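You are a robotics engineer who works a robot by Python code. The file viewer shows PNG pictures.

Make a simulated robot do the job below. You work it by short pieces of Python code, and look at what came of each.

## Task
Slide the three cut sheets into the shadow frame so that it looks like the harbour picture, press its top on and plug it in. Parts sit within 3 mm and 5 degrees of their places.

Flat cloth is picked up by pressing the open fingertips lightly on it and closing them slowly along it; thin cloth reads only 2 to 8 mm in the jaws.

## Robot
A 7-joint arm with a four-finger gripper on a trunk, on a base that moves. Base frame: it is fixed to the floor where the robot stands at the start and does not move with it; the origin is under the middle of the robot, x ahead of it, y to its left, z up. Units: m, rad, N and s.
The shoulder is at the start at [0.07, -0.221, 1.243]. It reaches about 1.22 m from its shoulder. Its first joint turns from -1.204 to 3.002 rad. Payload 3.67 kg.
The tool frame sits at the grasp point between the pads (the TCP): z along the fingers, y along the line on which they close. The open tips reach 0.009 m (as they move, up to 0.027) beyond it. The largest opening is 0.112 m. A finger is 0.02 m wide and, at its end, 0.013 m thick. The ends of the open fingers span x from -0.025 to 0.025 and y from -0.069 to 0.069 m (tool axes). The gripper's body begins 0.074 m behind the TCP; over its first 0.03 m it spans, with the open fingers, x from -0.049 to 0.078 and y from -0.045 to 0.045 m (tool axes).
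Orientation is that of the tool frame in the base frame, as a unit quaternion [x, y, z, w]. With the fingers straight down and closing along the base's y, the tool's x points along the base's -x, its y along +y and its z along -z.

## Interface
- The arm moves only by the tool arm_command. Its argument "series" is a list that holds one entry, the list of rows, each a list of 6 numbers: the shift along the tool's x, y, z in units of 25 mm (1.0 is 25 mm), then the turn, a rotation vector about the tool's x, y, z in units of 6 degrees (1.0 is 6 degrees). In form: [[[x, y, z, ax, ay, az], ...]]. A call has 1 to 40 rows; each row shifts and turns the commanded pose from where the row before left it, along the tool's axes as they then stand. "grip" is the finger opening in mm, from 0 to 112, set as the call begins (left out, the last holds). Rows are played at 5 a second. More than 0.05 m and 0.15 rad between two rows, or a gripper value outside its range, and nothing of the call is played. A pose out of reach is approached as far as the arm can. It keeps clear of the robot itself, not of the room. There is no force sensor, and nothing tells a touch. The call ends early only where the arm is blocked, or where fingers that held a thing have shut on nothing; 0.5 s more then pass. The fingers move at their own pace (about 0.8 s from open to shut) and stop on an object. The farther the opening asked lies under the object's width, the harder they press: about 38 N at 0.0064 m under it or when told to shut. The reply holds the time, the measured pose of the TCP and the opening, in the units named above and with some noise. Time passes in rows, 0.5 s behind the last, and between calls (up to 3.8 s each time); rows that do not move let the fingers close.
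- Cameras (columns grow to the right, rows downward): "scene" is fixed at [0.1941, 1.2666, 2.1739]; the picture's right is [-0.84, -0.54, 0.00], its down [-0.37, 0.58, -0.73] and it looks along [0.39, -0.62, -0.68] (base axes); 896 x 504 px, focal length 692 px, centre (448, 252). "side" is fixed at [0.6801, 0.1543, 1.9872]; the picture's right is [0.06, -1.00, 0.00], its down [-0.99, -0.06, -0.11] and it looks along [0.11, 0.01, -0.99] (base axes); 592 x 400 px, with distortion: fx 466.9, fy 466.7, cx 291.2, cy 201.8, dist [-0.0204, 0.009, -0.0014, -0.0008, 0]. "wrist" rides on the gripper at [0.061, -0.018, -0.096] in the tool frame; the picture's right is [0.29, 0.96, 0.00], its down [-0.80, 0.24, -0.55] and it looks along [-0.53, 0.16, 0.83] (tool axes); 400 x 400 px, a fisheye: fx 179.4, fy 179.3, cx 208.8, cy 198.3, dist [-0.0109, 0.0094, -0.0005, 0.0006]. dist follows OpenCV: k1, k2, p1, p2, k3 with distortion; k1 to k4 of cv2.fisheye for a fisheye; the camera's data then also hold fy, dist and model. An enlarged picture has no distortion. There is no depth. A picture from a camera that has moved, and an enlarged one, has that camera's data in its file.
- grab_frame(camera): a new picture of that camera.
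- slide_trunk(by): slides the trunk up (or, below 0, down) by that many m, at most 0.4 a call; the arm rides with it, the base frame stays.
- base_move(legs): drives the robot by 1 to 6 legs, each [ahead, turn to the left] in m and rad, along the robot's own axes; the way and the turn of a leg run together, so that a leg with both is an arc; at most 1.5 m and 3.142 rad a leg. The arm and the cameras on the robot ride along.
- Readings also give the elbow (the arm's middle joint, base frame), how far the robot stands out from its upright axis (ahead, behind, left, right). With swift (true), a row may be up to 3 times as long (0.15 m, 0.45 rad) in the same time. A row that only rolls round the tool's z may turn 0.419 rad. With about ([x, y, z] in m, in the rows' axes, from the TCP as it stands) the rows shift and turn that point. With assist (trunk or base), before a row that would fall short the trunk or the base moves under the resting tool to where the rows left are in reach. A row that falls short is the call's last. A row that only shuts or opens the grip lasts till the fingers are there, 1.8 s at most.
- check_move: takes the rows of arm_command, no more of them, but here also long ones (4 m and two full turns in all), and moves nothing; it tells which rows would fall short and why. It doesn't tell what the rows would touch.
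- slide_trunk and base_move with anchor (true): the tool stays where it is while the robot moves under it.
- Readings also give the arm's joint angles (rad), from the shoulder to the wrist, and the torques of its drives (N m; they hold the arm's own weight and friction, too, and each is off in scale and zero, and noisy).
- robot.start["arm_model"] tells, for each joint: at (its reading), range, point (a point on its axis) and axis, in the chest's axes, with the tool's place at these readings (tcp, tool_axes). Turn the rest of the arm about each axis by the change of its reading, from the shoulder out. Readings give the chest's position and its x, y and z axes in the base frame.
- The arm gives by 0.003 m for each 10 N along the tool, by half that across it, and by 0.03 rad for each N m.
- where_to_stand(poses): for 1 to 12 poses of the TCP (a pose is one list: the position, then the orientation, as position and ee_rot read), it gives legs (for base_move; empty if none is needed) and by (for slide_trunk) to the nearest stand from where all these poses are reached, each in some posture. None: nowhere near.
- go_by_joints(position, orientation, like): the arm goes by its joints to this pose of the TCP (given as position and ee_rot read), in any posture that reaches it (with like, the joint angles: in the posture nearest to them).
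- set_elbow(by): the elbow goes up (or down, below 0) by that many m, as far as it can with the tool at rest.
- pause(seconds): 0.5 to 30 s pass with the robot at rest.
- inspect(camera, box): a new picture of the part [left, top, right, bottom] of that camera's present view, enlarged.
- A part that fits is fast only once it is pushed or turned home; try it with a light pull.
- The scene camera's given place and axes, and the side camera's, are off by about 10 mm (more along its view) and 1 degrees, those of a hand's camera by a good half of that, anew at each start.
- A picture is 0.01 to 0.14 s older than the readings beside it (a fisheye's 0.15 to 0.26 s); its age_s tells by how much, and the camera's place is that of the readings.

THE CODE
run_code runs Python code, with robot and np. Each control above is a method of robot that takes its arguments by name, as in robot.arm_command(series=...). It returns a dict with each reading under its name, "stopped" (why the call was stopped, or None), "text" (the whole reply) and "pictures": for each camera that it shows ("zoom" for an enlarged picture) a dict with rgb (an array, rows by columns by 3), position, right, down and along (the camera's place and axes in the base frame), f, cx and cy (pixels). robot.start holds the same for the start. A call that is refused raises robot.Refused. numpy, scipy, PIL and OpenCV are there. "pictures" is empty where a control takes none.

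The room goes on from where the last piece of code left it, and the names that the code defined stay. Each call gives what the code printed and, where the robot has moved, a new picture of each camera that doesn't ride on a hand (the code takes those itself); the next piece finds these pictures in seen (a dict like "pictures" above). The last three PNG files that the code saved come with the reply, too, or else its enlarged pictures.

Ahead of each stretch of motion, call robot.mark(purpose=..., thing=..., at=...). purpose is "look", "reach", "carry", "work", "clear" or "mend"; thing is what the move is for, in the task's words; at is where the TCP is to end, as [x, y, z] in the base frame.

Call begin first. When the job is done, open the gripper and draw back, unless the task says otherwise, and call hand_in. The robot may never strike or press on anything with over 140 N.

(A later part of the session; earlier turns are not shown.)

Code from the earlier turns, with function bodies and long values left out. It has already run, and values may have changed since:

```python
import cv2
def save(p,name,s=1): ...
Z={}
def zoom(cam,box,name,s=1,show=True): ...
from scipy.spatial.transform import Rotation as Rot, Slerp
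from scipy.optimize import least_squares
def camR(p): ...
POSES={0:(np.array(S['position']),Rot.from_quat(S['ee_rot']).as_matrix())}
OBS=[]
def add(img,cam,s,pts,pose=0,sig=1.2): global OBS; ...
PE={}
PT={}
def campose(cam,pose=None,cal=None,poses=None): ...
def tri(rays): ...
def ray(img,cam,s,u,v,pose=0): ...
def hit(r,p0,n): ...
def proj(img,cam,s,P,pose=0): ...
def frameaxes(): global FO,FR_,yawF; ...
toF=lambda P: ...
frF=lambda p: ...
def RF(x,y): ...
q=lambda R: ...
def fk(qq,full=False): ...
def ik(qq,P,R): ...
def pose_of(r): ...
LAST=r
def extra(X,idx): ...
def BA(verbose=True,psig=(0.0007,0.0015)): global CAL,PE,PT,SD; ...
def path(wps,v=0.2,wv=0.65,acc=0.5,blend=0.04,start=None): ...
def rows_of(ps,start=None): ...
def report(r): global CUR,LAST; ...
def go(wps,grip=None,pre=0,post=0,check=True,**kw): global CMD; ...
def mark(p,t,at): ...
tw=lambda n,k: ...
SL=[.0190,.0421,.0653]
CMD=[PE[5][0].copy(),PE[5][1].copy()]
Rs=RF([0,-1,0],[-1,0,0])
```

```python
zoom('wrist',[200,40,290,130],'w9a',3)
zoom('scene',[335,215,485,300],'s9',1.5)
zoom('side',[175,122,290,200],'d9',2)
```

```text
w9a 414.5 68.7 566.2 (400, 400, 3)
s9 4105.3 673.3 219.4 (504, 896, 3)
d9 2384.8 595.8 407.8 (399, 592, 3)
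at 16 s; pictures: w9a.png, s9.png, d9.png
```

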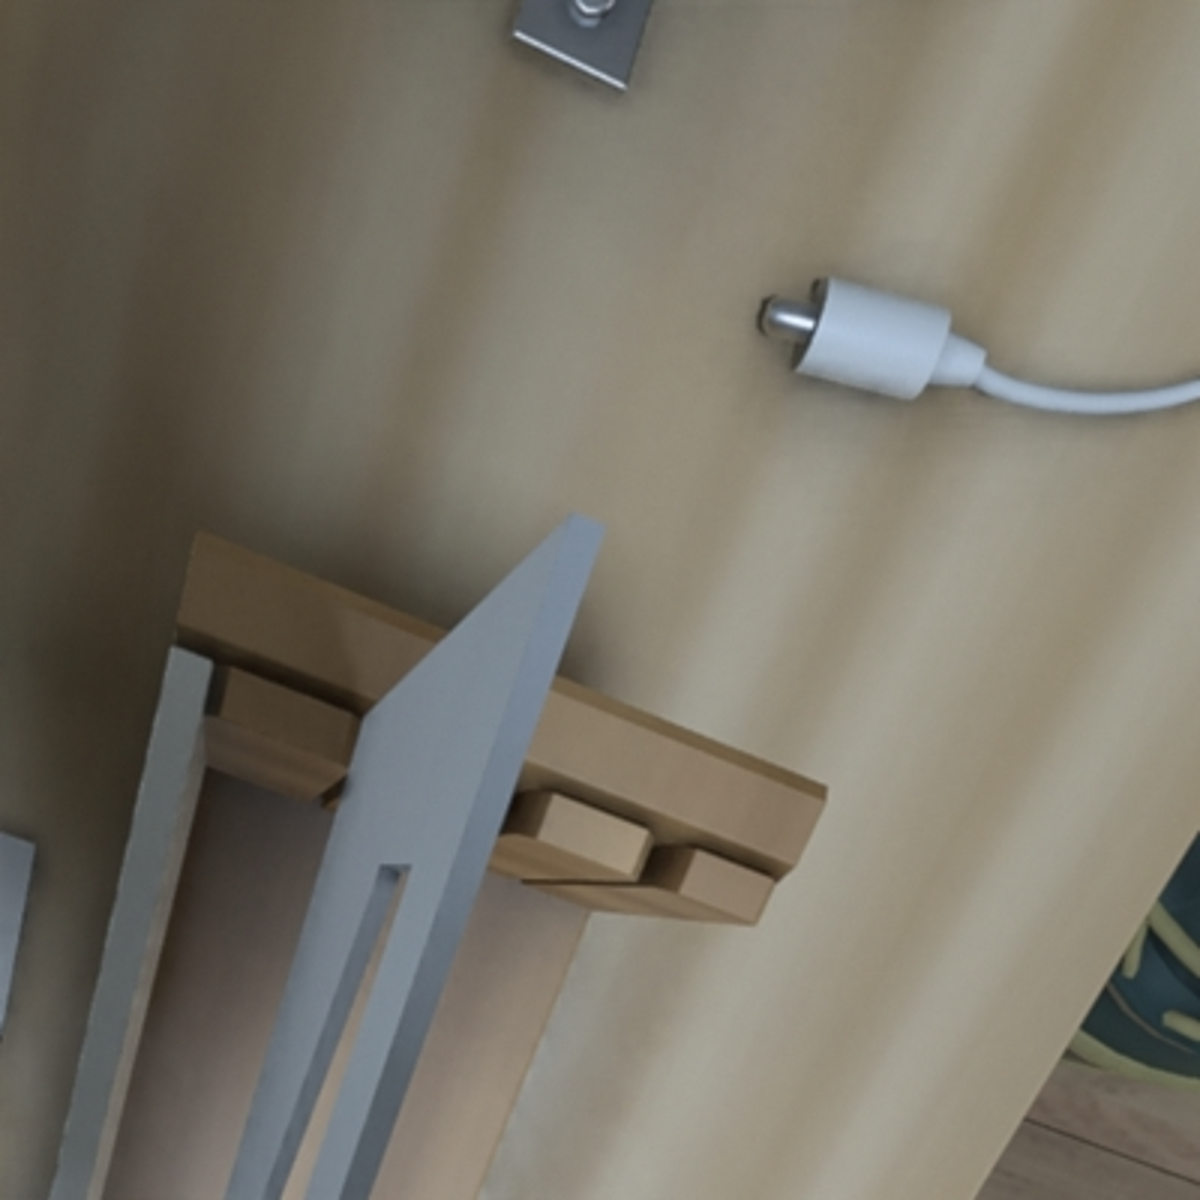

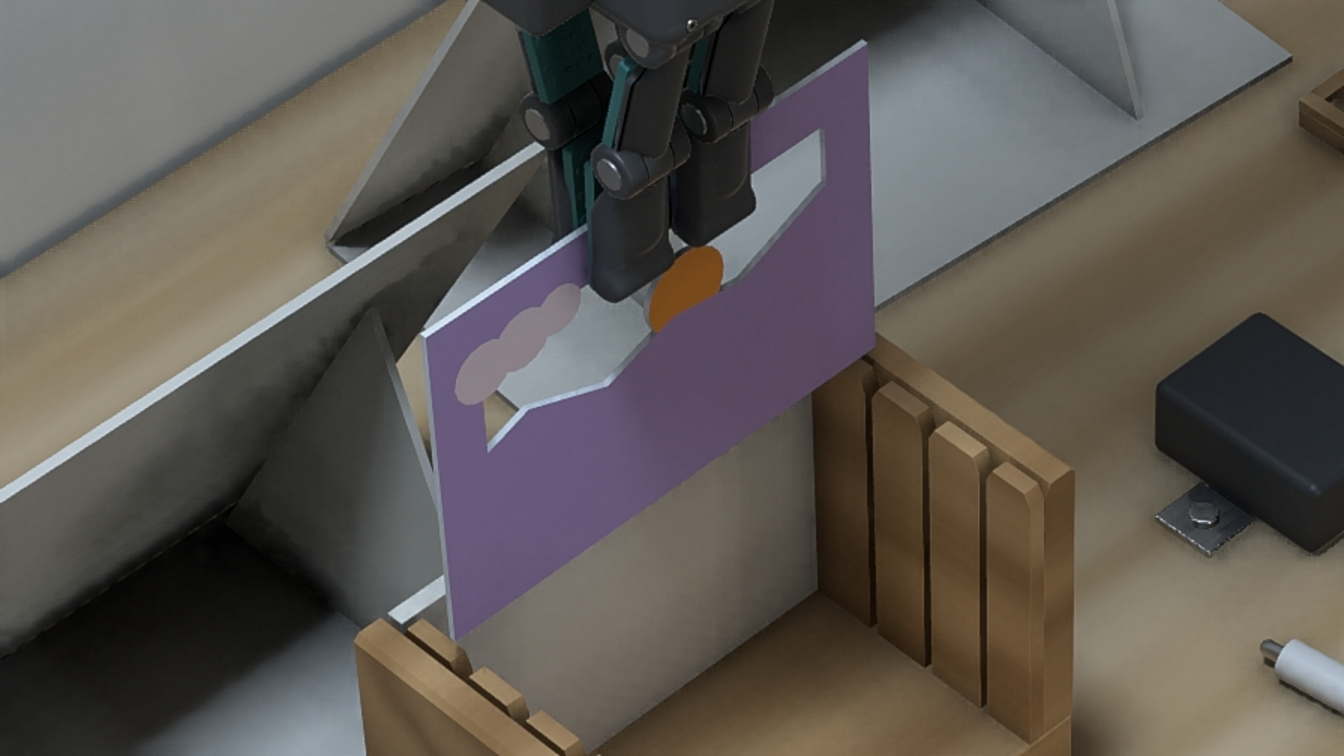

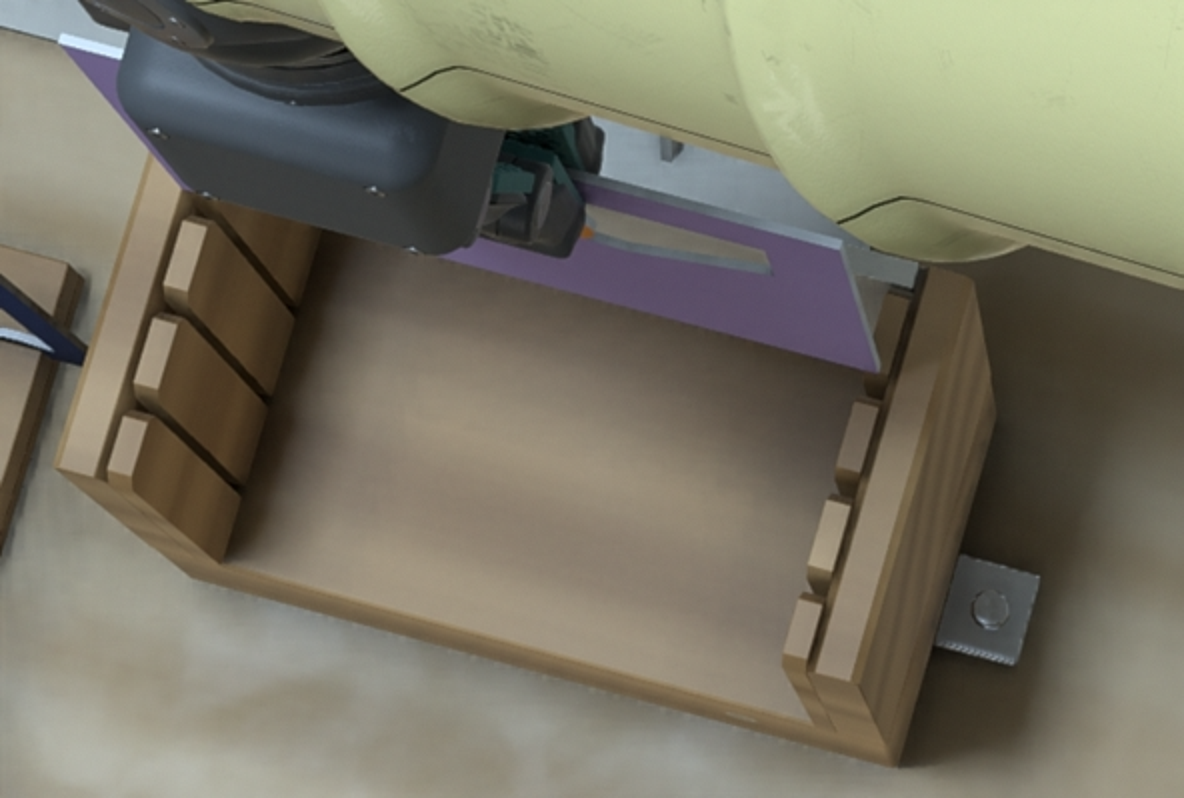

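```python
add('w9a','wrist',3,{'pBR':(172,645),'pFR':(214,661),'wRF':(827,787,2),'wRB':(200,530,2),'plgE':(981,369,4)},pose=9,sig=1.5)
add('d9','side',2,{'Ts+a':(157,132),'Ts+b':(374,191)},pose=9,sig=2)
add('g9_scene','scene',1.5,{'Ts+c':(653,85),'Ts+d':(735,32)},pose=9)
BA(['Ts+a','nL','nR','tL','tR','pBL','pBR','pFR','wRF','bFL','sFL'])
def toolinfo(k):
    print('tool',k,toF(PE[k][0])*1000,np.degrees(FR_.T@Rot.from_matrix(PE[k][1]@RF([0,-1,0],[-1,0,0]).T).as_rotvec()),'cmd',toF(CMD[0])*1000)
toolinfo(9)
zt=PT['pBL'][2]
a=[toF(hit(ray('frL_side','side',2,u,v),[0,0,zt],[0,0,1]))*1000 for u,v in [(521,249),(510,285),(484,376),(472,412),(446,503),(434,539)]]
b=[toF(hit(ray('frR_side','side',2,u,v),[0,0,zt],[0,0,1]))*1000 for u,v in [(530,216),(519,256),(493,345),(482,385),(456,474),(445,514)]]
print('slots L',np.array(a).reshape(3,2,3).mean(1)[:,:2].ravel(),'R',np.array(b).reshape(3,2,3).mean(1)[:,:2].ravel())
print('wrist ribs',[(toF(hit(ray('w9a','wrist',3,u,v,9),[0,0,zt],[0,0,1]))*1000).round(1) for u,v in [(357,716),(553,791),(650,830),(695,847)]])
def fit_sheet(obs,c0,H=None,W=.1603,T=.0024):
    def corner(n,H): return np.array([{'f':-T/2,'m':0,'b':T/2}[n[2]],W/2 if n[1]=='L' else -W/2,H if n[0]=='T' else 0])
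    def pts(x,n): return x[:3]+Rot.from_rotvec(x[3:6]).apply(corner(n,x[6]))
    def res(x):
        e=[[(x[6]-(H or .114))/(1e-5 if H else .01)]]
        for img,cam,s,k,d in obs:
            for n,uv in d.items(): e.append((proj(img,cam,s,frF(pts(x,n)),k)[0]-uv)/(1.2 if cam!='wrist' else 2))
        return np.concatenate(e)
    s=least_squares(res,np.r_[c0,0,0,0,.114],x_scale=.001);x=s.x
    print('res',s.fun.round(1));print('bottom centre',(x[:3]*1000).round(2),'rot(d,w,z) deg',np.degrees(x[3:6]).round(2),'H',x[6])
    for n in ['TLm','TRm','BLm','BRm']: print(' ',n,(pts(x,n)*1000).round(1))
    return x
x=fit_sheet([('s9','scene',1.5,9,{'TLm':(423,334),'TRm':(865,41),'BLf':(456,643),'BRf':(875,346)}),('d9','side',2,9,{'TLm':(60,39),'TRm':(840,245),'BRf':(877,372)}),('w9a','wrist',3,9,{'TRb':(575,512),'TRf':(607,526),'BRb':(364,717)})],[.065,0,.956])
```

```text
rms 0.5660234828527351 n 170
side [ 0.0021  0.0006 -0.0037  0.0056  0.0039  0.0038] [0.0011 0.001  0.0013 0.001  0.001  0.0013]
scene [ 0.     -0.001  -0.0101 -0.0175  0.0026  0.0024] [0.0016 0.0017 0.002  0.001  0.0011 0.001 ]
wrist [ 0.0036 -0.0002  0.0086  0.0048 -0.0039 -0.0025] [0.0002 0.0002 0.0003 0.0011 0.0013 0.0013]
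pose 0 [-0.      0.0004  0.0003  0.      0.0006 -0.0003]
pose 1 [ 0.0007 -0.     -0.0005  0.001   0.0004  0.0004]
pose 2 [-0.0005 -0.     -0.0004 -0.0005 -0.0006  0.0004]
pose 4 [ 0.0005  0.0002  0.0005  0.0021 -0.0001  0.0009]
pose 5 [-0.0013  0.      0.     -0.0011  0.     -0.0007]
pose 9 [ 0.0004 -0.0006  0.0001 -0.0011  0.0008 -0.0005]
  outlier w1a scrL [-2.8783 -0.965 ]
yaw -12.20616135039393 [0.8485 0.321  0.    ]
Ts+a [ -19.0817   40.2887 -128.5737] [0.1 0.3 0.6]
nL [ 42.4811 285.9892 918.6262] [0.6 0.5 0.5]
nR [ 42.3675 125.7057 918.6477] [0.4 0.4 0.5]
tL [-72.6724 286.1635 918.6609] [0.5 0.5 0.5]
tR [-72.4086 125.752  918.6173] [0.4 0.4 0.5]
pBL [ 94.6894  80.898  945.6186] [0.5 0.5 0.6]
pBR [ 94.7766 -80.587  945.5893] [0.5 0.5 0.6]
pFR [ 88.869  -80.5988 945.573 ] [0.5 0.5 0.6]
wRF [  0.1098 -92.9164 944.136 ] [0.5 0.4 0.5]
bFL [ -0.0929  92.8555 798.1601] [0.4 0.4 0.8]
sFL [ -0.0946  92.9292 841.1708] [0.4 0.4 0.7]
tool 9 [  66.7944    0.1969 1077.6817] [-0.0003  0.1183  0.0898] cmd [  65.502    -0.2417 1078.    ]
slots L [65.4267 78.0537 42.343  77.9116 19.3511 77.8529] R [ 65.1784 -78.0371  41.8759 -77.9695  18.6899 -77.9023]
wrist ribs [array([ 68. , -80.7, 945.6]), array([ 38. , -80.8, 945.6]), array([ 22.5, -80.7, 945.6]), array([ 15.2, -80.8, 945.6])]
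res [ 0.2  0.2  1.6  0.1  0.4 -0.3 -1.3  0.7  0.3 -1.6 -0.6 -1.4  0.5 -0.3  2.  -1.9 -1.3  1.6  0.1 -1.8 -0.2]
bottom centre [ 67.11   0.61 956.22] rot(d,w,z) deg [-0.33 -0.1  -0.03] H 0.1155610067804008
  TLm [  66.9   81.4 1071.3]
  TRm [  66.9  -78.9 1072.2]
  BLm [ 67.2  80.8 955.8]
  BRm [ 67.1 -79.5 956.7]
at 16 s; pictures: none, as the robot has not moved
```

```python
SL=[.0190,.0420,.0652];ZF=.8412
def corrected(x,dslot):
    Rc=Rot.from_rotvec(x[3:6]).inv().as_matrix()
    off=Rc@(toF(CMD[0])-x[:3]);R=FR_@Rc@FR_.T@CMD[1]
    return lambda zb:(frF(np.array([dslot,0,zb])+off),R)
def force(r,r0):
    qq=np.array(r['joint angles']);p,R,ax,pt=fk(qq,True);J=np.cross(ax,p-pt)
    f=np.linalg.lstsq(J,np.array(r['joint torques'])-np.array(r0['joint torques']),rcond=None)[0]
    return FR_.T@np.array(r['chest axes']).T@f
at=corrected(x,SL[2]);r0=LAST
r=go([at(.9505)+(.02,),at(.930)+(.025,)],blend=0.002,acc=.15,check=False)
f=force(r,r0);print('push',f)
if r['stopped'] is None and f[2]>-5:
    r=go([at(ZF+.003)],v=.05,acc=.15,check=False);print('push',force(r,r0))
zoom('scene',[340,243,500,345],'s11',1.5)
zoom('wrist',[200,40,290,130],'w11',2)
```

```text
7 rows
pose 10 t 18.2 stopped None gap 0.0022
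 cmd [  63.8   -1.5 1051.8] meas [  63.9   -2.3 1049.6] viaCam [  62.    -3.6 1049.9] rot err deg [ 0.03 -0.39  0.01] [ 0.12 -0.43  0.1 ]
 q [2.318, 0.246, 0.48, 1.703, -0.703, -0.848, -0.188] tau [42.56, -0.72, 9.98, -11.61, 0.26, -0.12, -0.36] chest [0.1732, 0.0421, 1.2442]
push [-1.137  -1.9415  1.6936]
11 rows
pose 11 t 20.7 stopped None gap 0.0022
 cmd [ 63.8  -1.5 966. ] meas [ 64.1  -1.7 964.9] viaCam [ 62.8  -3.9 965.9] rot err deg [ 0.01 -0.23  0.01] [-0.01 -0.32  0.03]
 q [2.213, 0.218, 0.447, 1.698, -0.754, -0.737, -0.155] tau [42.17, -0.13, 7.19, -8.8, 0.13, -0.8, -0.33] chest [0.1721, 0.0424, 1.2422]
push [-2.4959 -8.1984  2.8876]
s11 3421.1 586.4 44.5 (504, 896, 3)
w11 414.5 68.7 566.2 (400, 400, 3)
at 21 s; pictures: scene, side, s11.png, w11.png
```

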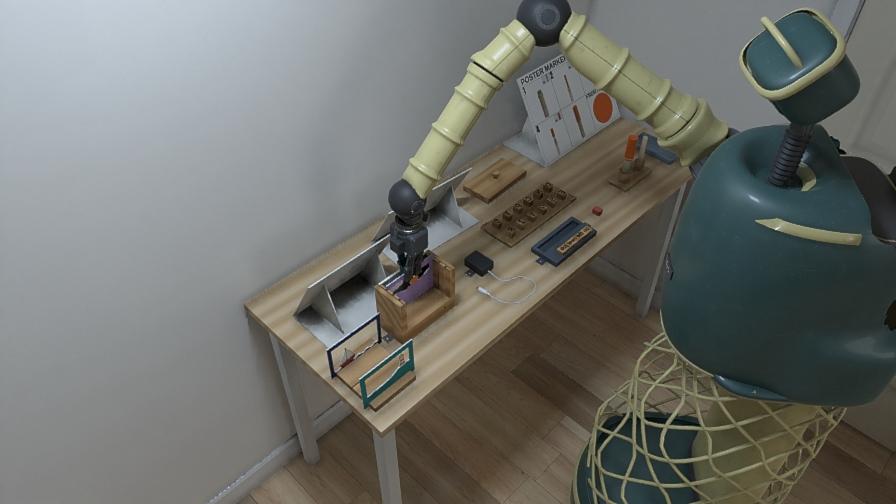

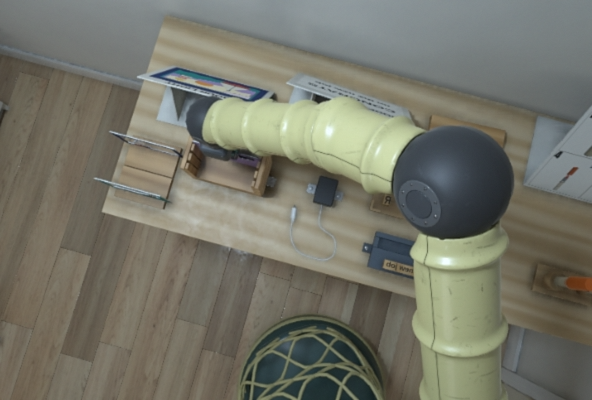

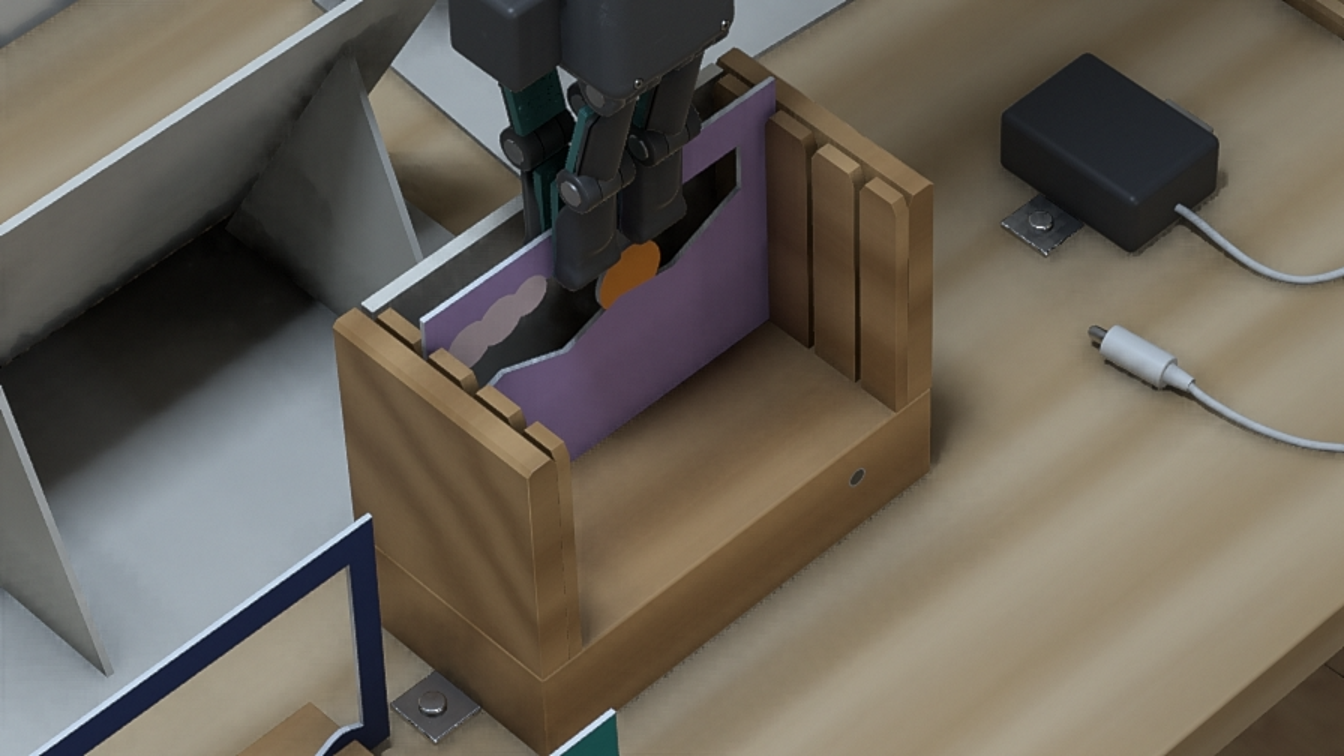

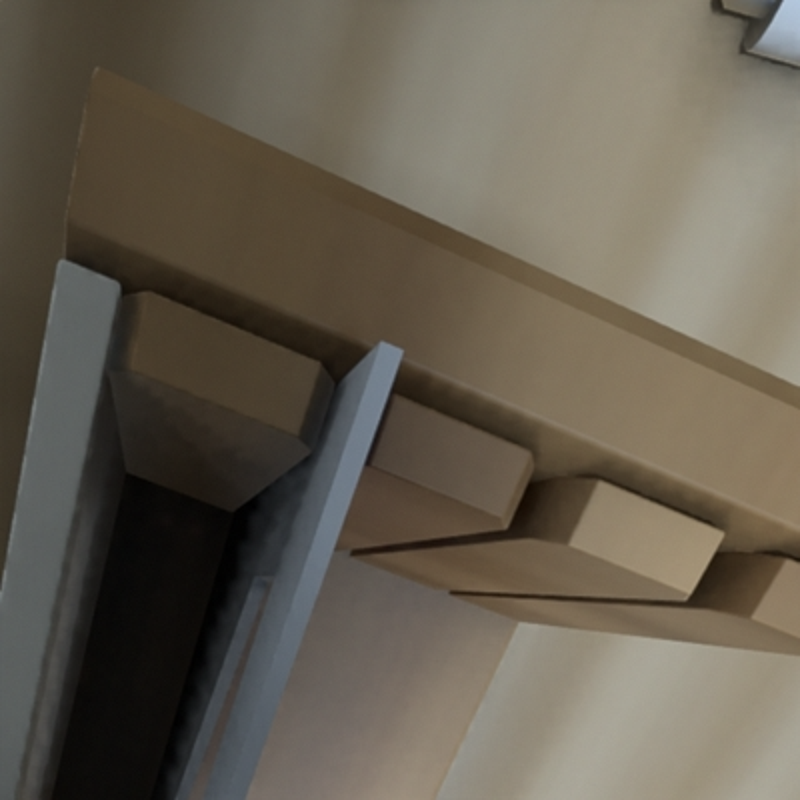

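```python
P,R=at(ZF-0.0003)
r=go([(P+FR_@[0,.0009,0],R)],v=.015,check=False);print('push',force(r,r0))
zoom('scene',[340,243,500,345],'s12',1)
Rs=RF([0,-1,0],[-1,0,0])
c=toF(CMD[0])
mark('clear','purple sheet',frF([c[0],c[1],1.015]))
r=go([],grip=13,post=1)
mark('reach','teal sheet',frF([-.0748,.206,.927]))
r=go([(frF([c[0],c[1],1.02]),Rs,.12),(frF([-.0738,.206,1.02]),Rs),(frF([-.0738,.206,.955]),Rs,.12)],blend=[.025,.035],check=True,acc=.4)
zoom('wrist',[145,30,315,200],'w14a',3)
zoom('scene',[300,300,460,410],'s14',1.5)
```

```text
2 rows
pose 12 t 21.5 stopped None gap 0.0022
 cmd [ 63.8  -0.6 962.7] meas [ 63.   -1.1 965.1] viaCam [ 61.8  -2.7 964.7] rot err deg [ 0.03 -0.39  0.01] [-0.04 -0.5  -0.1 ]
 q [2.211, 0.215, 0.445, 1.696, -0.754, -0.735, -0.154] tau [37.87, -0.22, 6.84, -8.56, 0.27, -0.32, -0.36] chest [0.1716, 0.0421, 1.2423]
push [-1.3292 -5.4463 -3.8713]
s12 3421.1 586.4 44.5 (504, 896, 3)
1 rows
pose 13 t 22.2 stopped None gap 0.0129
 cmd [ 63.8  -0.6 962.7] meas [ 63.8  -1.3 962.2] viaCam [ 62.   -2.9 961. ] rot err deg [ 0.03 -0.39  0.01] [-0.04 -0.43 -0.02]
 q [2.206, 0.213, 0.443, 1.696, -0.754, -0.733, -0.154] tau [43.72, -0.04, 8.78, -10.25, 0.15, -0.15, -0.29] chest [0.1718, 0.042, 1.2421]
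check: every row is in reach
13 rows
pose 14 t 25.2 stopped None gap 0.0129
 cmd [-73.8 206.  955. ] meas [-72.5 206.7 952.9] viaCam [-75.1 204.3 952.8] rot err deg [0.   0.   0.03] [ 0.05 -0.24  0.02]
 q [2.077, -0.129, 0.592, 1.375, -0.616, -0.857, -0.024] tau [45.81, 7.4, 8.32, -12.91, 0.3, -0.25, -0.3] chest [0.1725, 0.0421, 1.2431]
w14a 234.2 139.9 397.3 (400, 400, 3)
s14 3172.3 759.6 -219.9 (504, 896, 3)
at 25 s; pictures: scene, side, s12.png, w14a.png, s14.png
```

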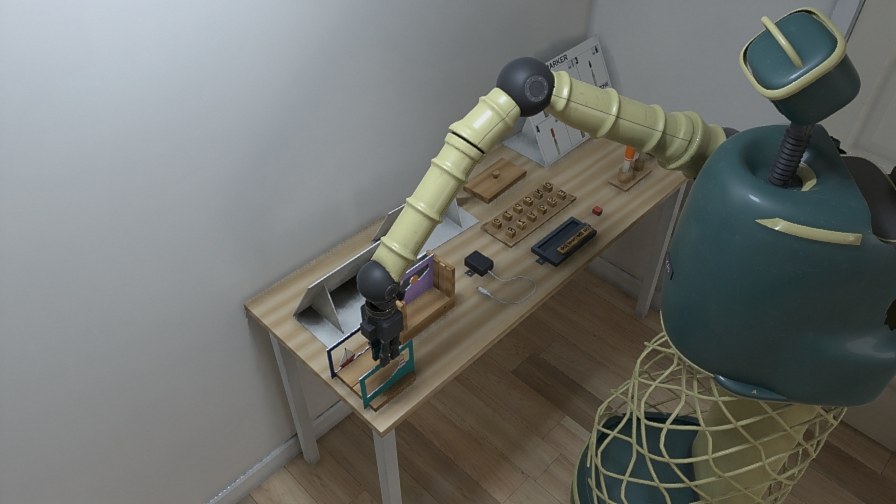

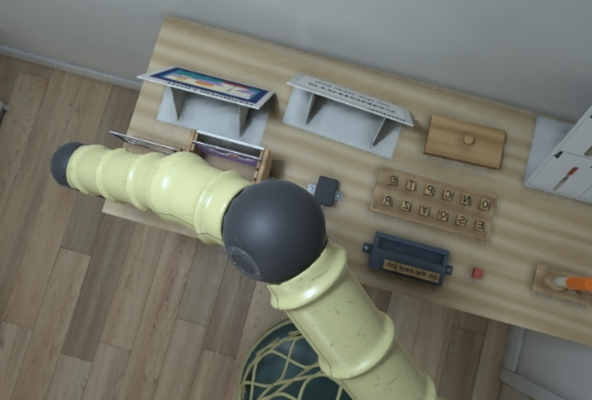

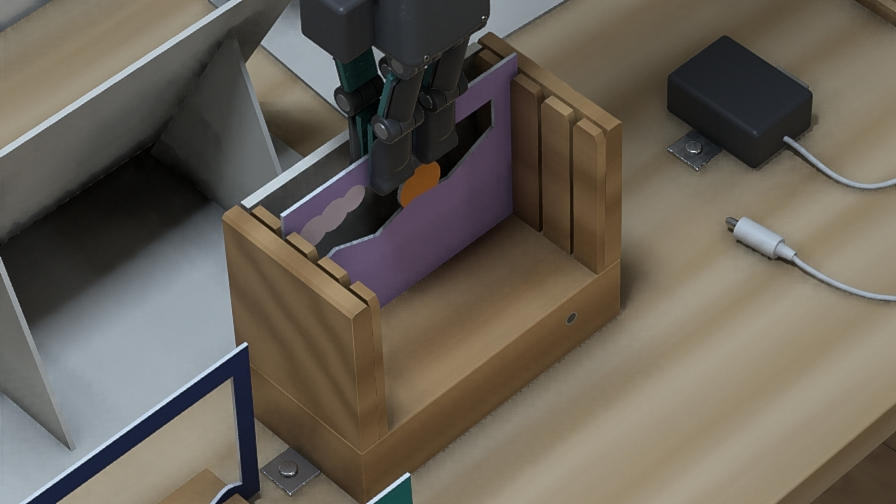

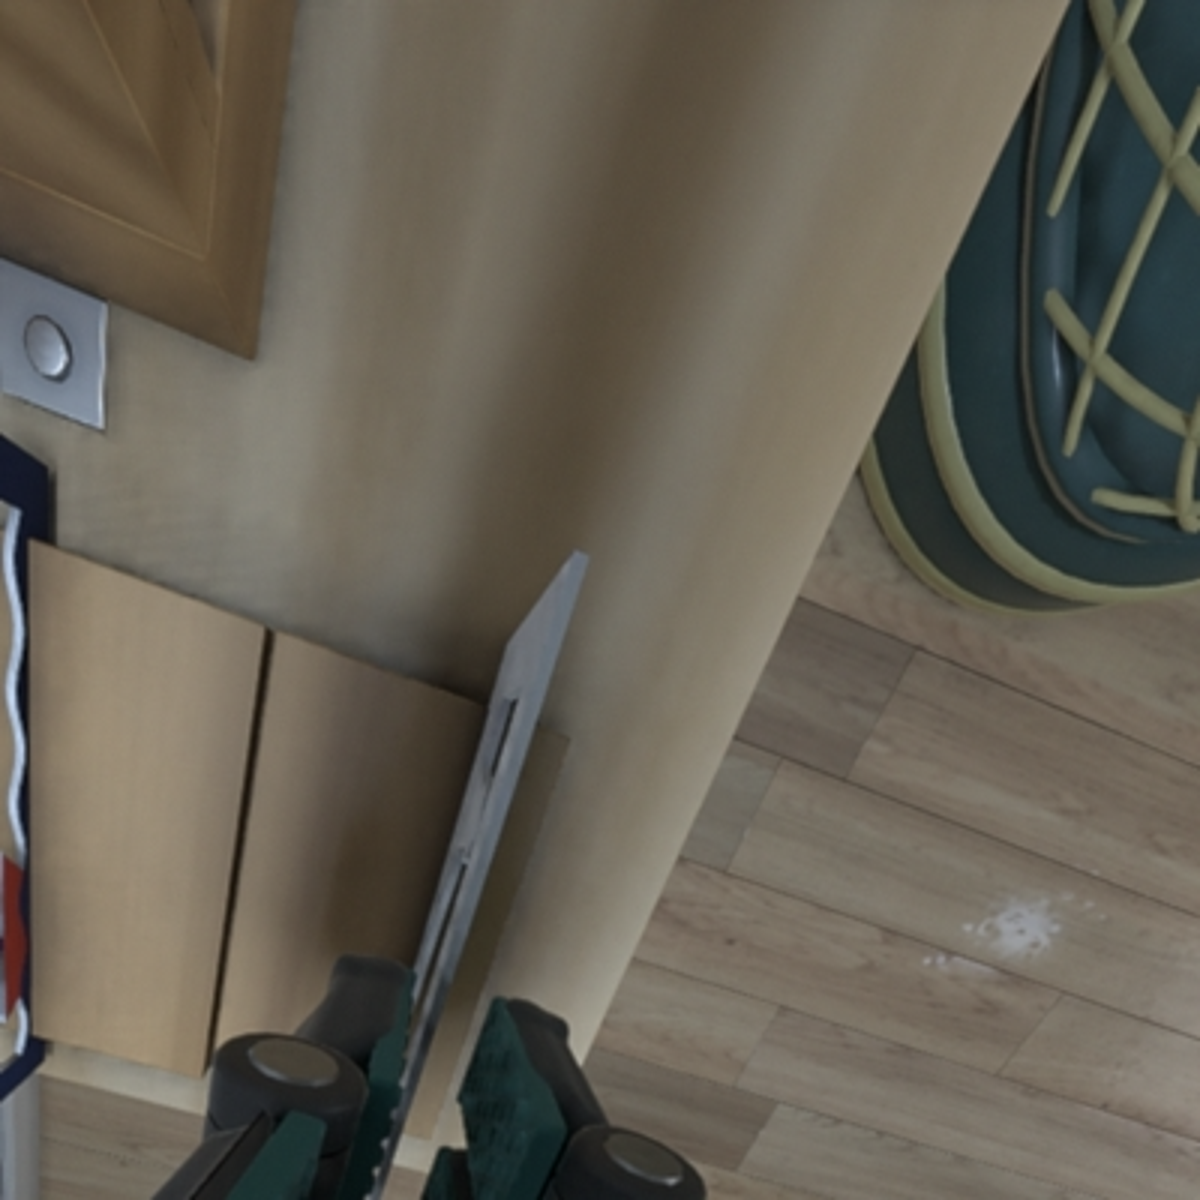

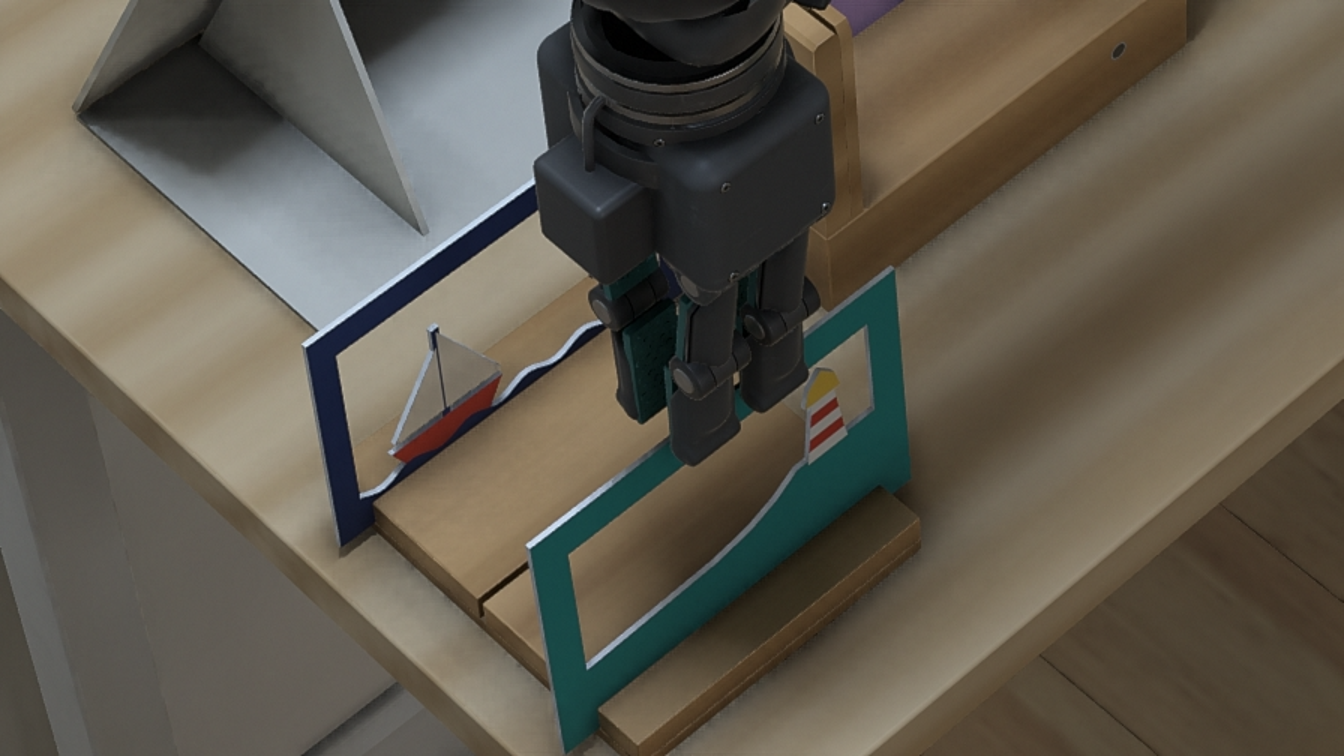

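```python
def locate(k):
    obs=[o for o in OBS if o[1]==k and o[2] in PT and ((o[0]=='wrist')!=(o[2][0]=='T'))]
    def pose(x): return (POSES[k][0]+x[:3],cv2.Rodrigues(x[3:])[0]@POSES[k][1])
    def res(x):
        ps=pose(x);e=[x/np.array([.001]*3+[.0015]*3)]
        for o in obs:
            P=PT[o[2]] if o[2][0]!='T' else ps[0]+ps[1]@PT[o[2]]
            t,R=campose(o[0],ps);q_=(P-t)@R;e.append((q_[:2]/q_[2]-o[3:5])/o[5])
        return np.concatenate(e)
    s=least_squares(res,np.zeros(6),x_scale=.001);PE[k]=pose(s.x);print('res',s.fun.round(1));toolinfo(k)
add('w14a','wrist',3,{'tR':(583,553),'scrL':(47,347),'bFL':(255,360,2),'sFL':(207,259,2),'rkFR':(570,738,2)},pose=14,sig=1.5)
add('s14','scene',1.5,{'Ts+a':(725.5,187.5),'Ts+b':(819,119),'Ts+c':(734.5,277),'Ts+d':(826.5,208)},pose=14)
locate(14)
for uv in [(265,628),(274,631),(205,1076),(214,1079)]: print(toF(hit(ray('w14a','wrist',3,*uv,14),PT['rkFR'],[0,0,1]))*1000)
zoom('scene',[340,243,500,345],'s14f',1.5)
zoom('side',[175,122,290,200],'d14',2)
```

```text
res [-1.1  0.2 -0.9  1.  -1.2  0.2 -1.2  0.8 -0.5 -0.3  0.5  0.2  0.8 -0.5 -0.4  0.6 -0.4  0.4 -0.1 -0.2 -1.1  0.2 -1.2  0.1]
tool 14 [-73.6193 206.6254 951.9639] [ 0.1026 -0.0823  0.0463] cmd [-73.8 206.  955. ]
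[-13.5507 141.2232 813.817 ]
[-15.8438 141.1576 813.817 ]
[-14.4845 269.2263 813.817 ]
[-17.6572 269.4537 813.817 ]
s14f 3421.1 586.4 44.5 (504, 896, 3)
d14 2384.8 595.8 407.8 (399, 592, 3)
at 25 s; pictures: s14f.png, d14.png
```

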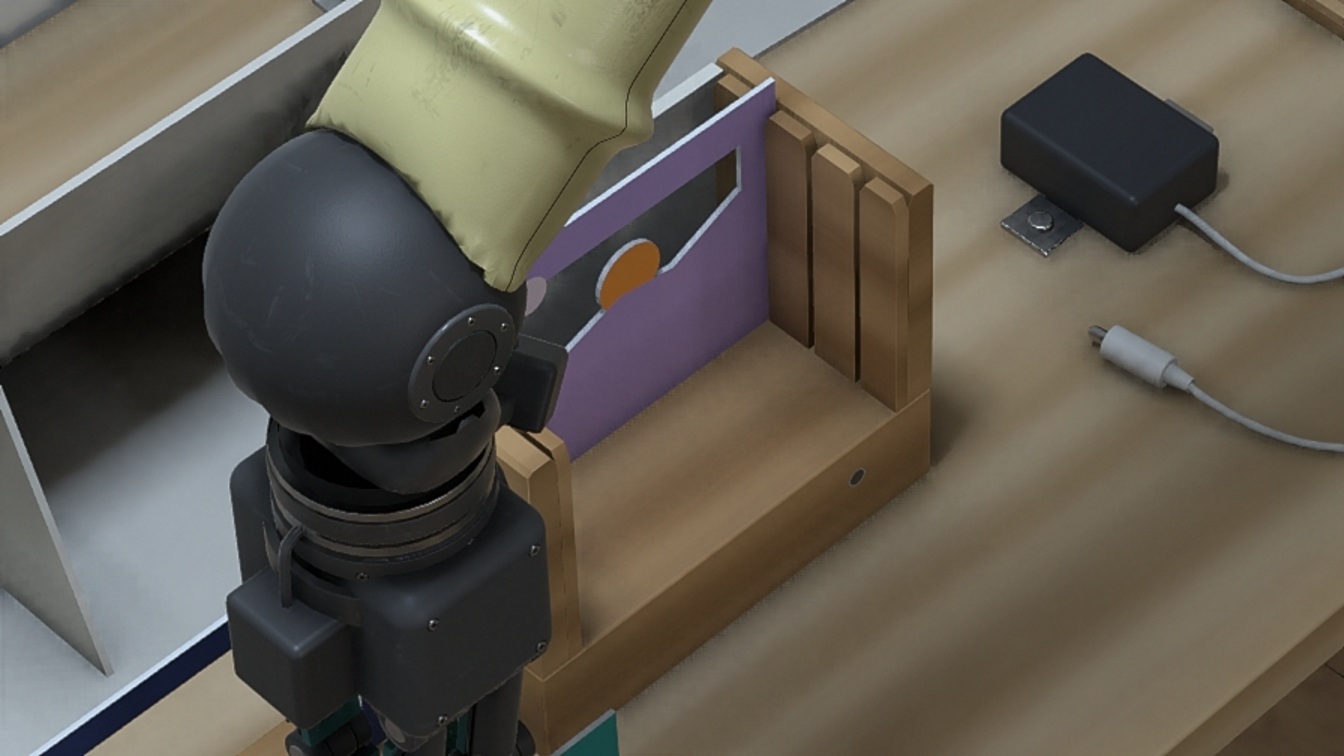

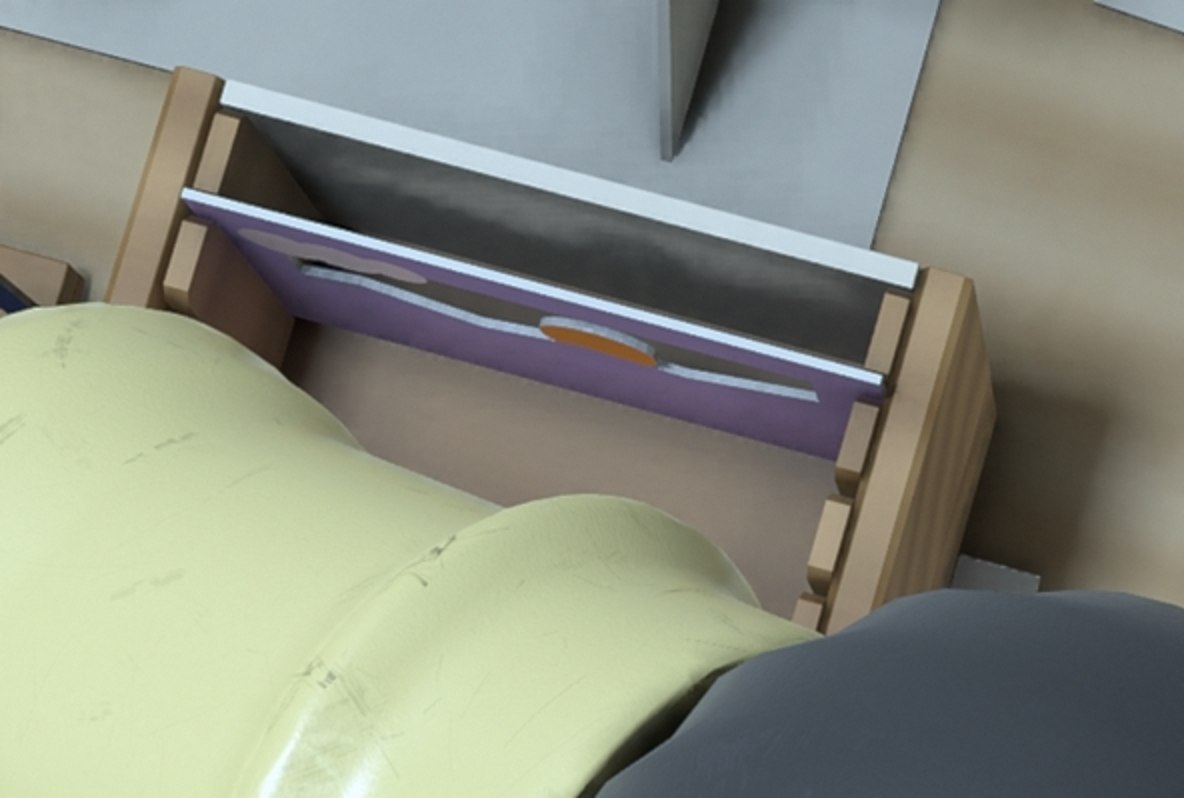

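```python
print('purple TR',toF(tri([ray('s14f','scene',1.5,772,79),ray('d14','side',2,881,380)]))*1000)
r=go([(frF([-.0755,.2056,.9275]),Rs)],v=.06,acc=.25,check=False);r0=r
r=go([],grip=0,post=2)
print(force(r,r0))
mark('carry','teal sheet',frF([SL[1],0,.965]))
r=go([(frF([-.0755,.2056,.9335]),Rs)],v=0.015,check=False);f=force(r,r0);print(f)
zoom('scene',[322,365,392,410],'rk17',1)
if r['stopped'] is None and r['finger_gap']>.001 and f[2]<5:
    r=go([(frF([-.0755,.2056,.946]),Rs,.025),(frF([-.0755,.2056,1.108]),Rs),(frF([SL[1]-.0015,-.001,1.108]),Rs),(frF([SL[1]-.0015,-.001,1.079]),Rs,.06)],blend=[0,.03,.015],v=.18,acc=0.35,post=1)
    zoom('wrist',[195,40,285,130],'w18',3)
    zoom('scene',[340,220,490,305],'s18',1.5)
    zoom('side',[172,126,287,204],'d18',2)
```

```text
purple TR [ 64.8972 -80.8081 957.4003]
4 rows
pose 15 t 26.4 stopped None gap 0.0129
 cmd [-75.5 205.6 927.5] meas [-75.7 205.1 925.4] viaCam [-77.  203.  926.4] rot err deg [ 0.02 -0.16  0.03] [ 0.01 -0.21  0.09]
 q [2.04, -0.134, 0.585, 1.368, -0.641, -0.834, -0.01] tau [47.54, 7.69, 8.05, -12.02, 0.17, -0.15, -0.26] chest [0.1723, 0.0426, 1.2426]
2 rows
pose 16 t 27.2 stopped None gap 0.0021
 cmd [-75.5 205.6 927.5] meas [-75.1 204.3 926.7] viaCam [-77.1 204.8 928.3] rot err deg [0.07 0.09 0.03] [ 0.02 -0.18  0.06]
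 q [2.04, -0.133, 0.585, 1.367, -0.639, -0.836, -0.012] tau [46.56, 8.53, 8.23, -12.74, 0.16, -0.21, -0.3] chest [0.1724, 0.0423, 1.2426]
[ 1.0919  1.3676 -1.4766]
3 rows
pose 17 t 28.3 stopped None gap 0.0021
 cmd [-75.5 205.6 933.5] meas [-74.9 204.7 933.4] viaCam [-77.3 201.9 932.9] rot err deg [0.   0.   0.03] [ 0.11 -0.11  0.06]
 q [2.051, -0.131, 0.588, 1.372, -0.635, -0.84, -0.012] tau [47.26, 8.2, 8.28, -12.58, 0.13, -0.3, -0.28] chest [0.1726, 0.0423, 1.2426]
[ 0.5719  0.7423 -0.3937]
rk17 7754.5 1467.2 -1265.6 (504, 896, 3)
check: every row is in reach
19 rows
pose 18 t 32.4 stopped None gap 0.0021
 cmd [  40.5   -1.  1079. ] meas [  41.1   -1.  1076.5] viaCam [  38.4   -3.3 1076.2] rot err deg [ 0.    0.   -0.13] [ 0.12 -0.16  0.02]
 q [2.361, 0.25, 0.511, 1.737, -0.702, -0.881, -0.154] tau [41.06, -1.07, 9.67, -11.89, 0.16, -0.18, -0.31] chest [0.1723, 0.0422, 1.2426]
w18 423.0 85.3 569.9 (400, 400, 3)
s18 4105.3 643.7 189.7 (504, 896, 3)
d18 2384.8 611.1 387.4 (399, 592, 3)
at 32 s; pictures: scene, side, w18.png, s18.png, d18.png
```

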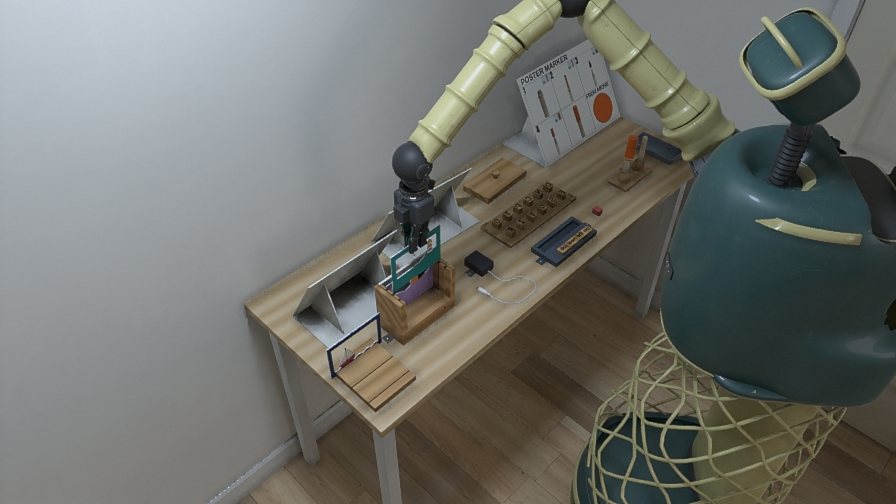

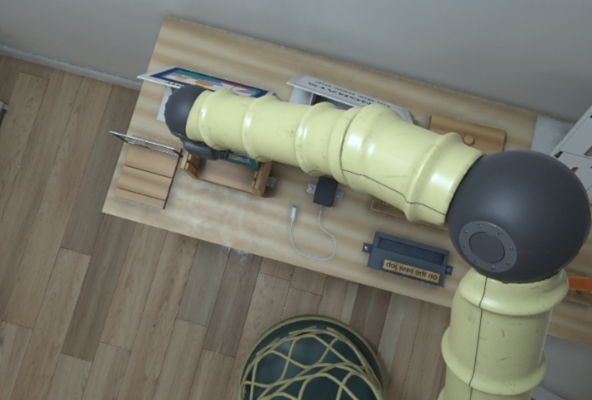

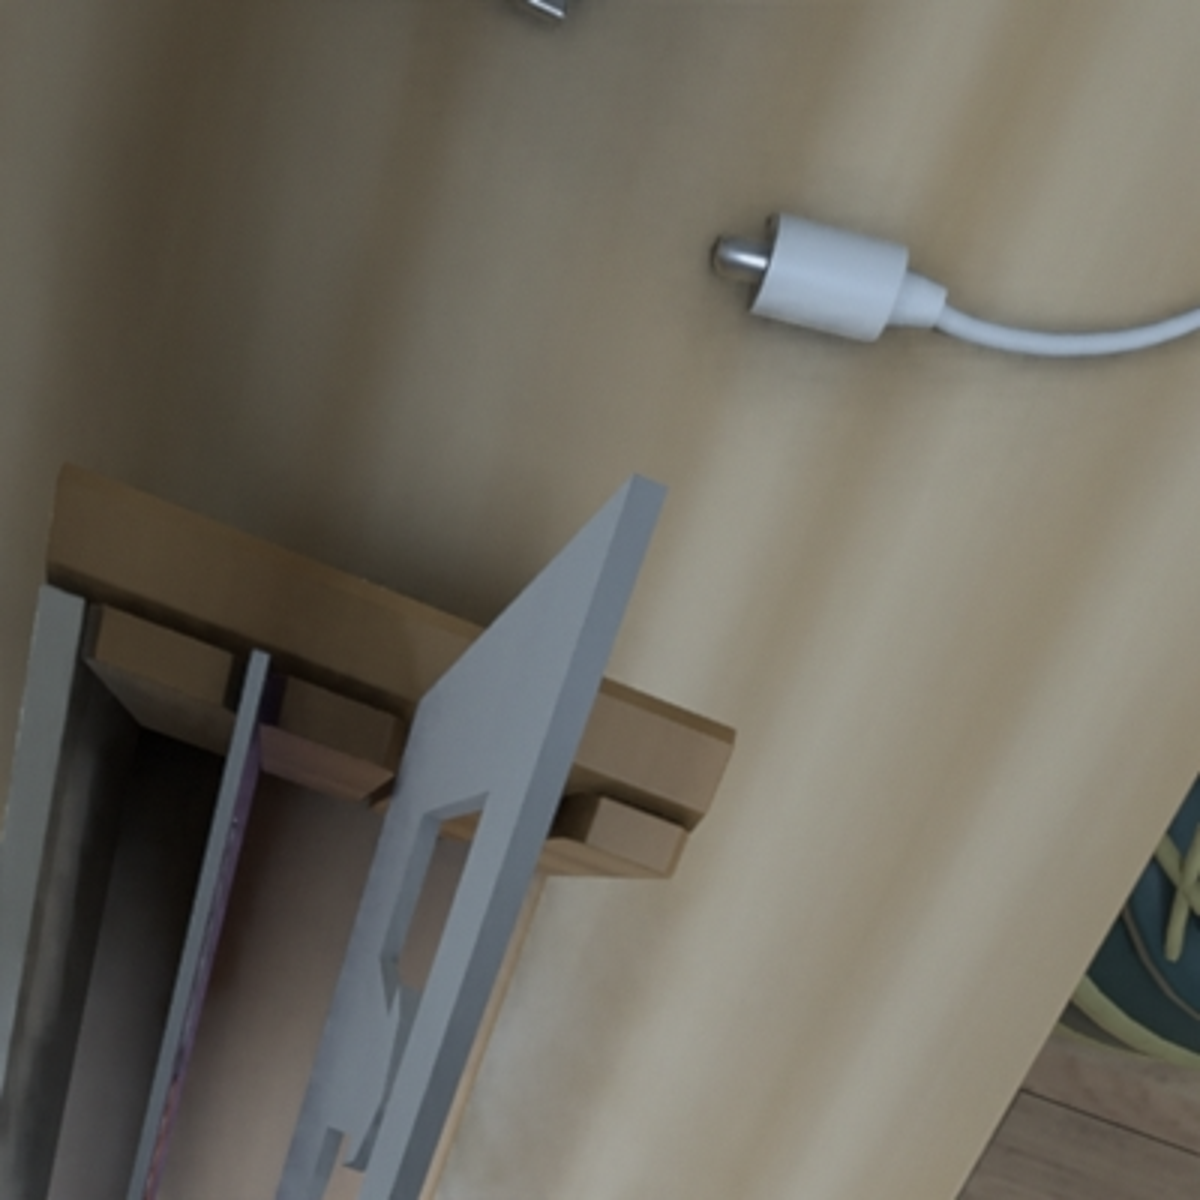

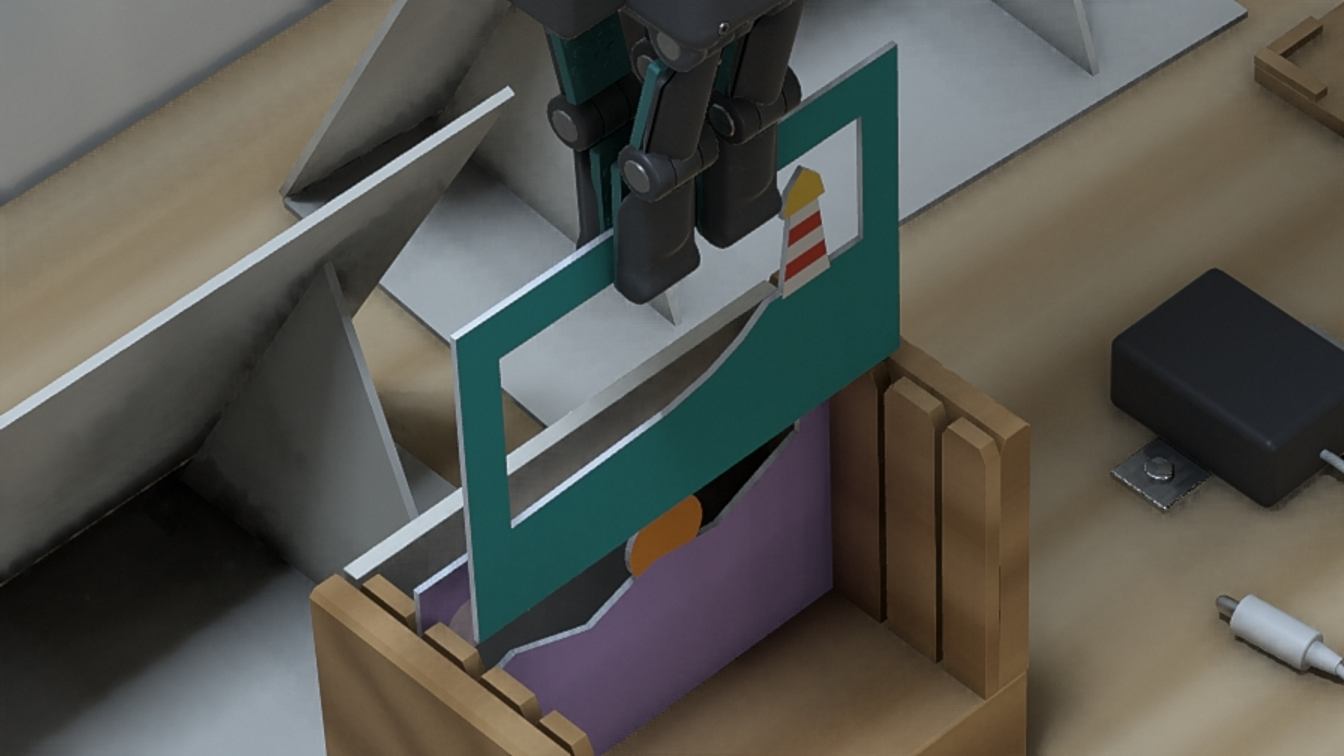

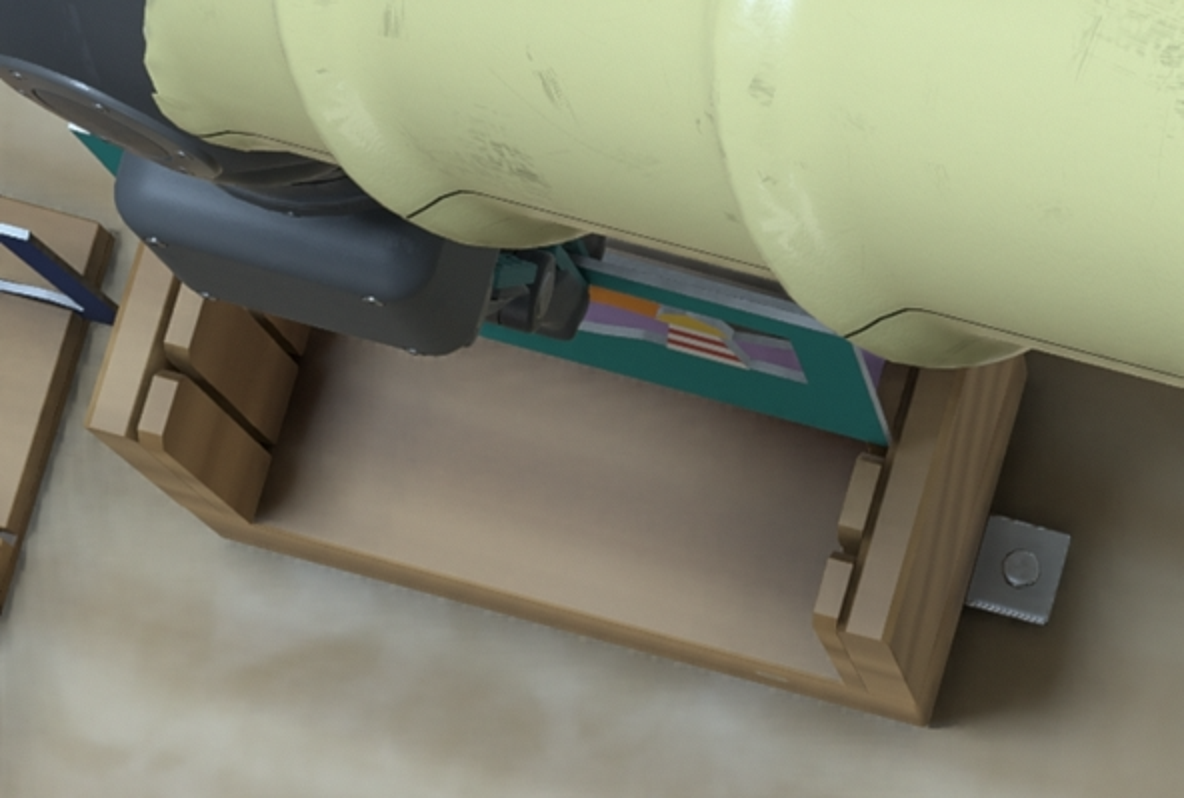

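```python
add('w18','wrist',3,{'pBR':(41,585),'pFR':(85,600),'wRF':(736,731,2),'wRB':(64,462,2)},pose=18,sig=1.5)
add('d18','side',2,{'Ts+a':(153,242),'Ts+b':(372,301)},pose=18,sig=2)
add('s18','scene',1.5,{'Ts+c':(724,28)},pose=18)
locate(18)
x=fit_sheet([('s18','scene',1.5,18,{'TLm':(453,338),'TRm':(894,42),'BLf':(479,644),'BRf':(899,346)}),('d18','side',2,18,{'TLf':(69,130),'BRf':(888,447)}),('w18','wrist',3,18,{'TRb':(636,473),'TRf':(668,487),'BRb':(421,701)})],[.042,0,.956],H=.1155)
```

```text
res [ 0.8 -0.8  0.2 -0.8 -3.   0.8  0.1 -0.9  0.1  0.3 -1.6 -0.2 -0.8  0.   1.  -0.8  0.6 -0.9 -0.9  0.6]
tool 18 [  41.9877   -1.6385 1076.7433] [-0.0134 -0.2699 -0.0646] cmd [  40.5   -1.  1079. ]
res [-0.   0.2  0.1  0.2 -0.1  1.2 -0.1  0.8  0.7 -0.4 -0.8  1.2 -0.6 -1.7 -0.7  2.   0.8 -0.8  1. ]
bottom centre [ 42.25  -2.1  953.88] rot(d,w,z) deg [-0.06 -0.17 -0.06] H 0.11549979944506096
  TLm [  42.    78.2 1069.3]
  TRm [  41.8  -82.1 1069.5]
  BLm [ 42.3  78.  953.8]
  BRm [ 42.2 -82.3 954. ]
at 32 s; pictures: none, as the robot has not moved
```

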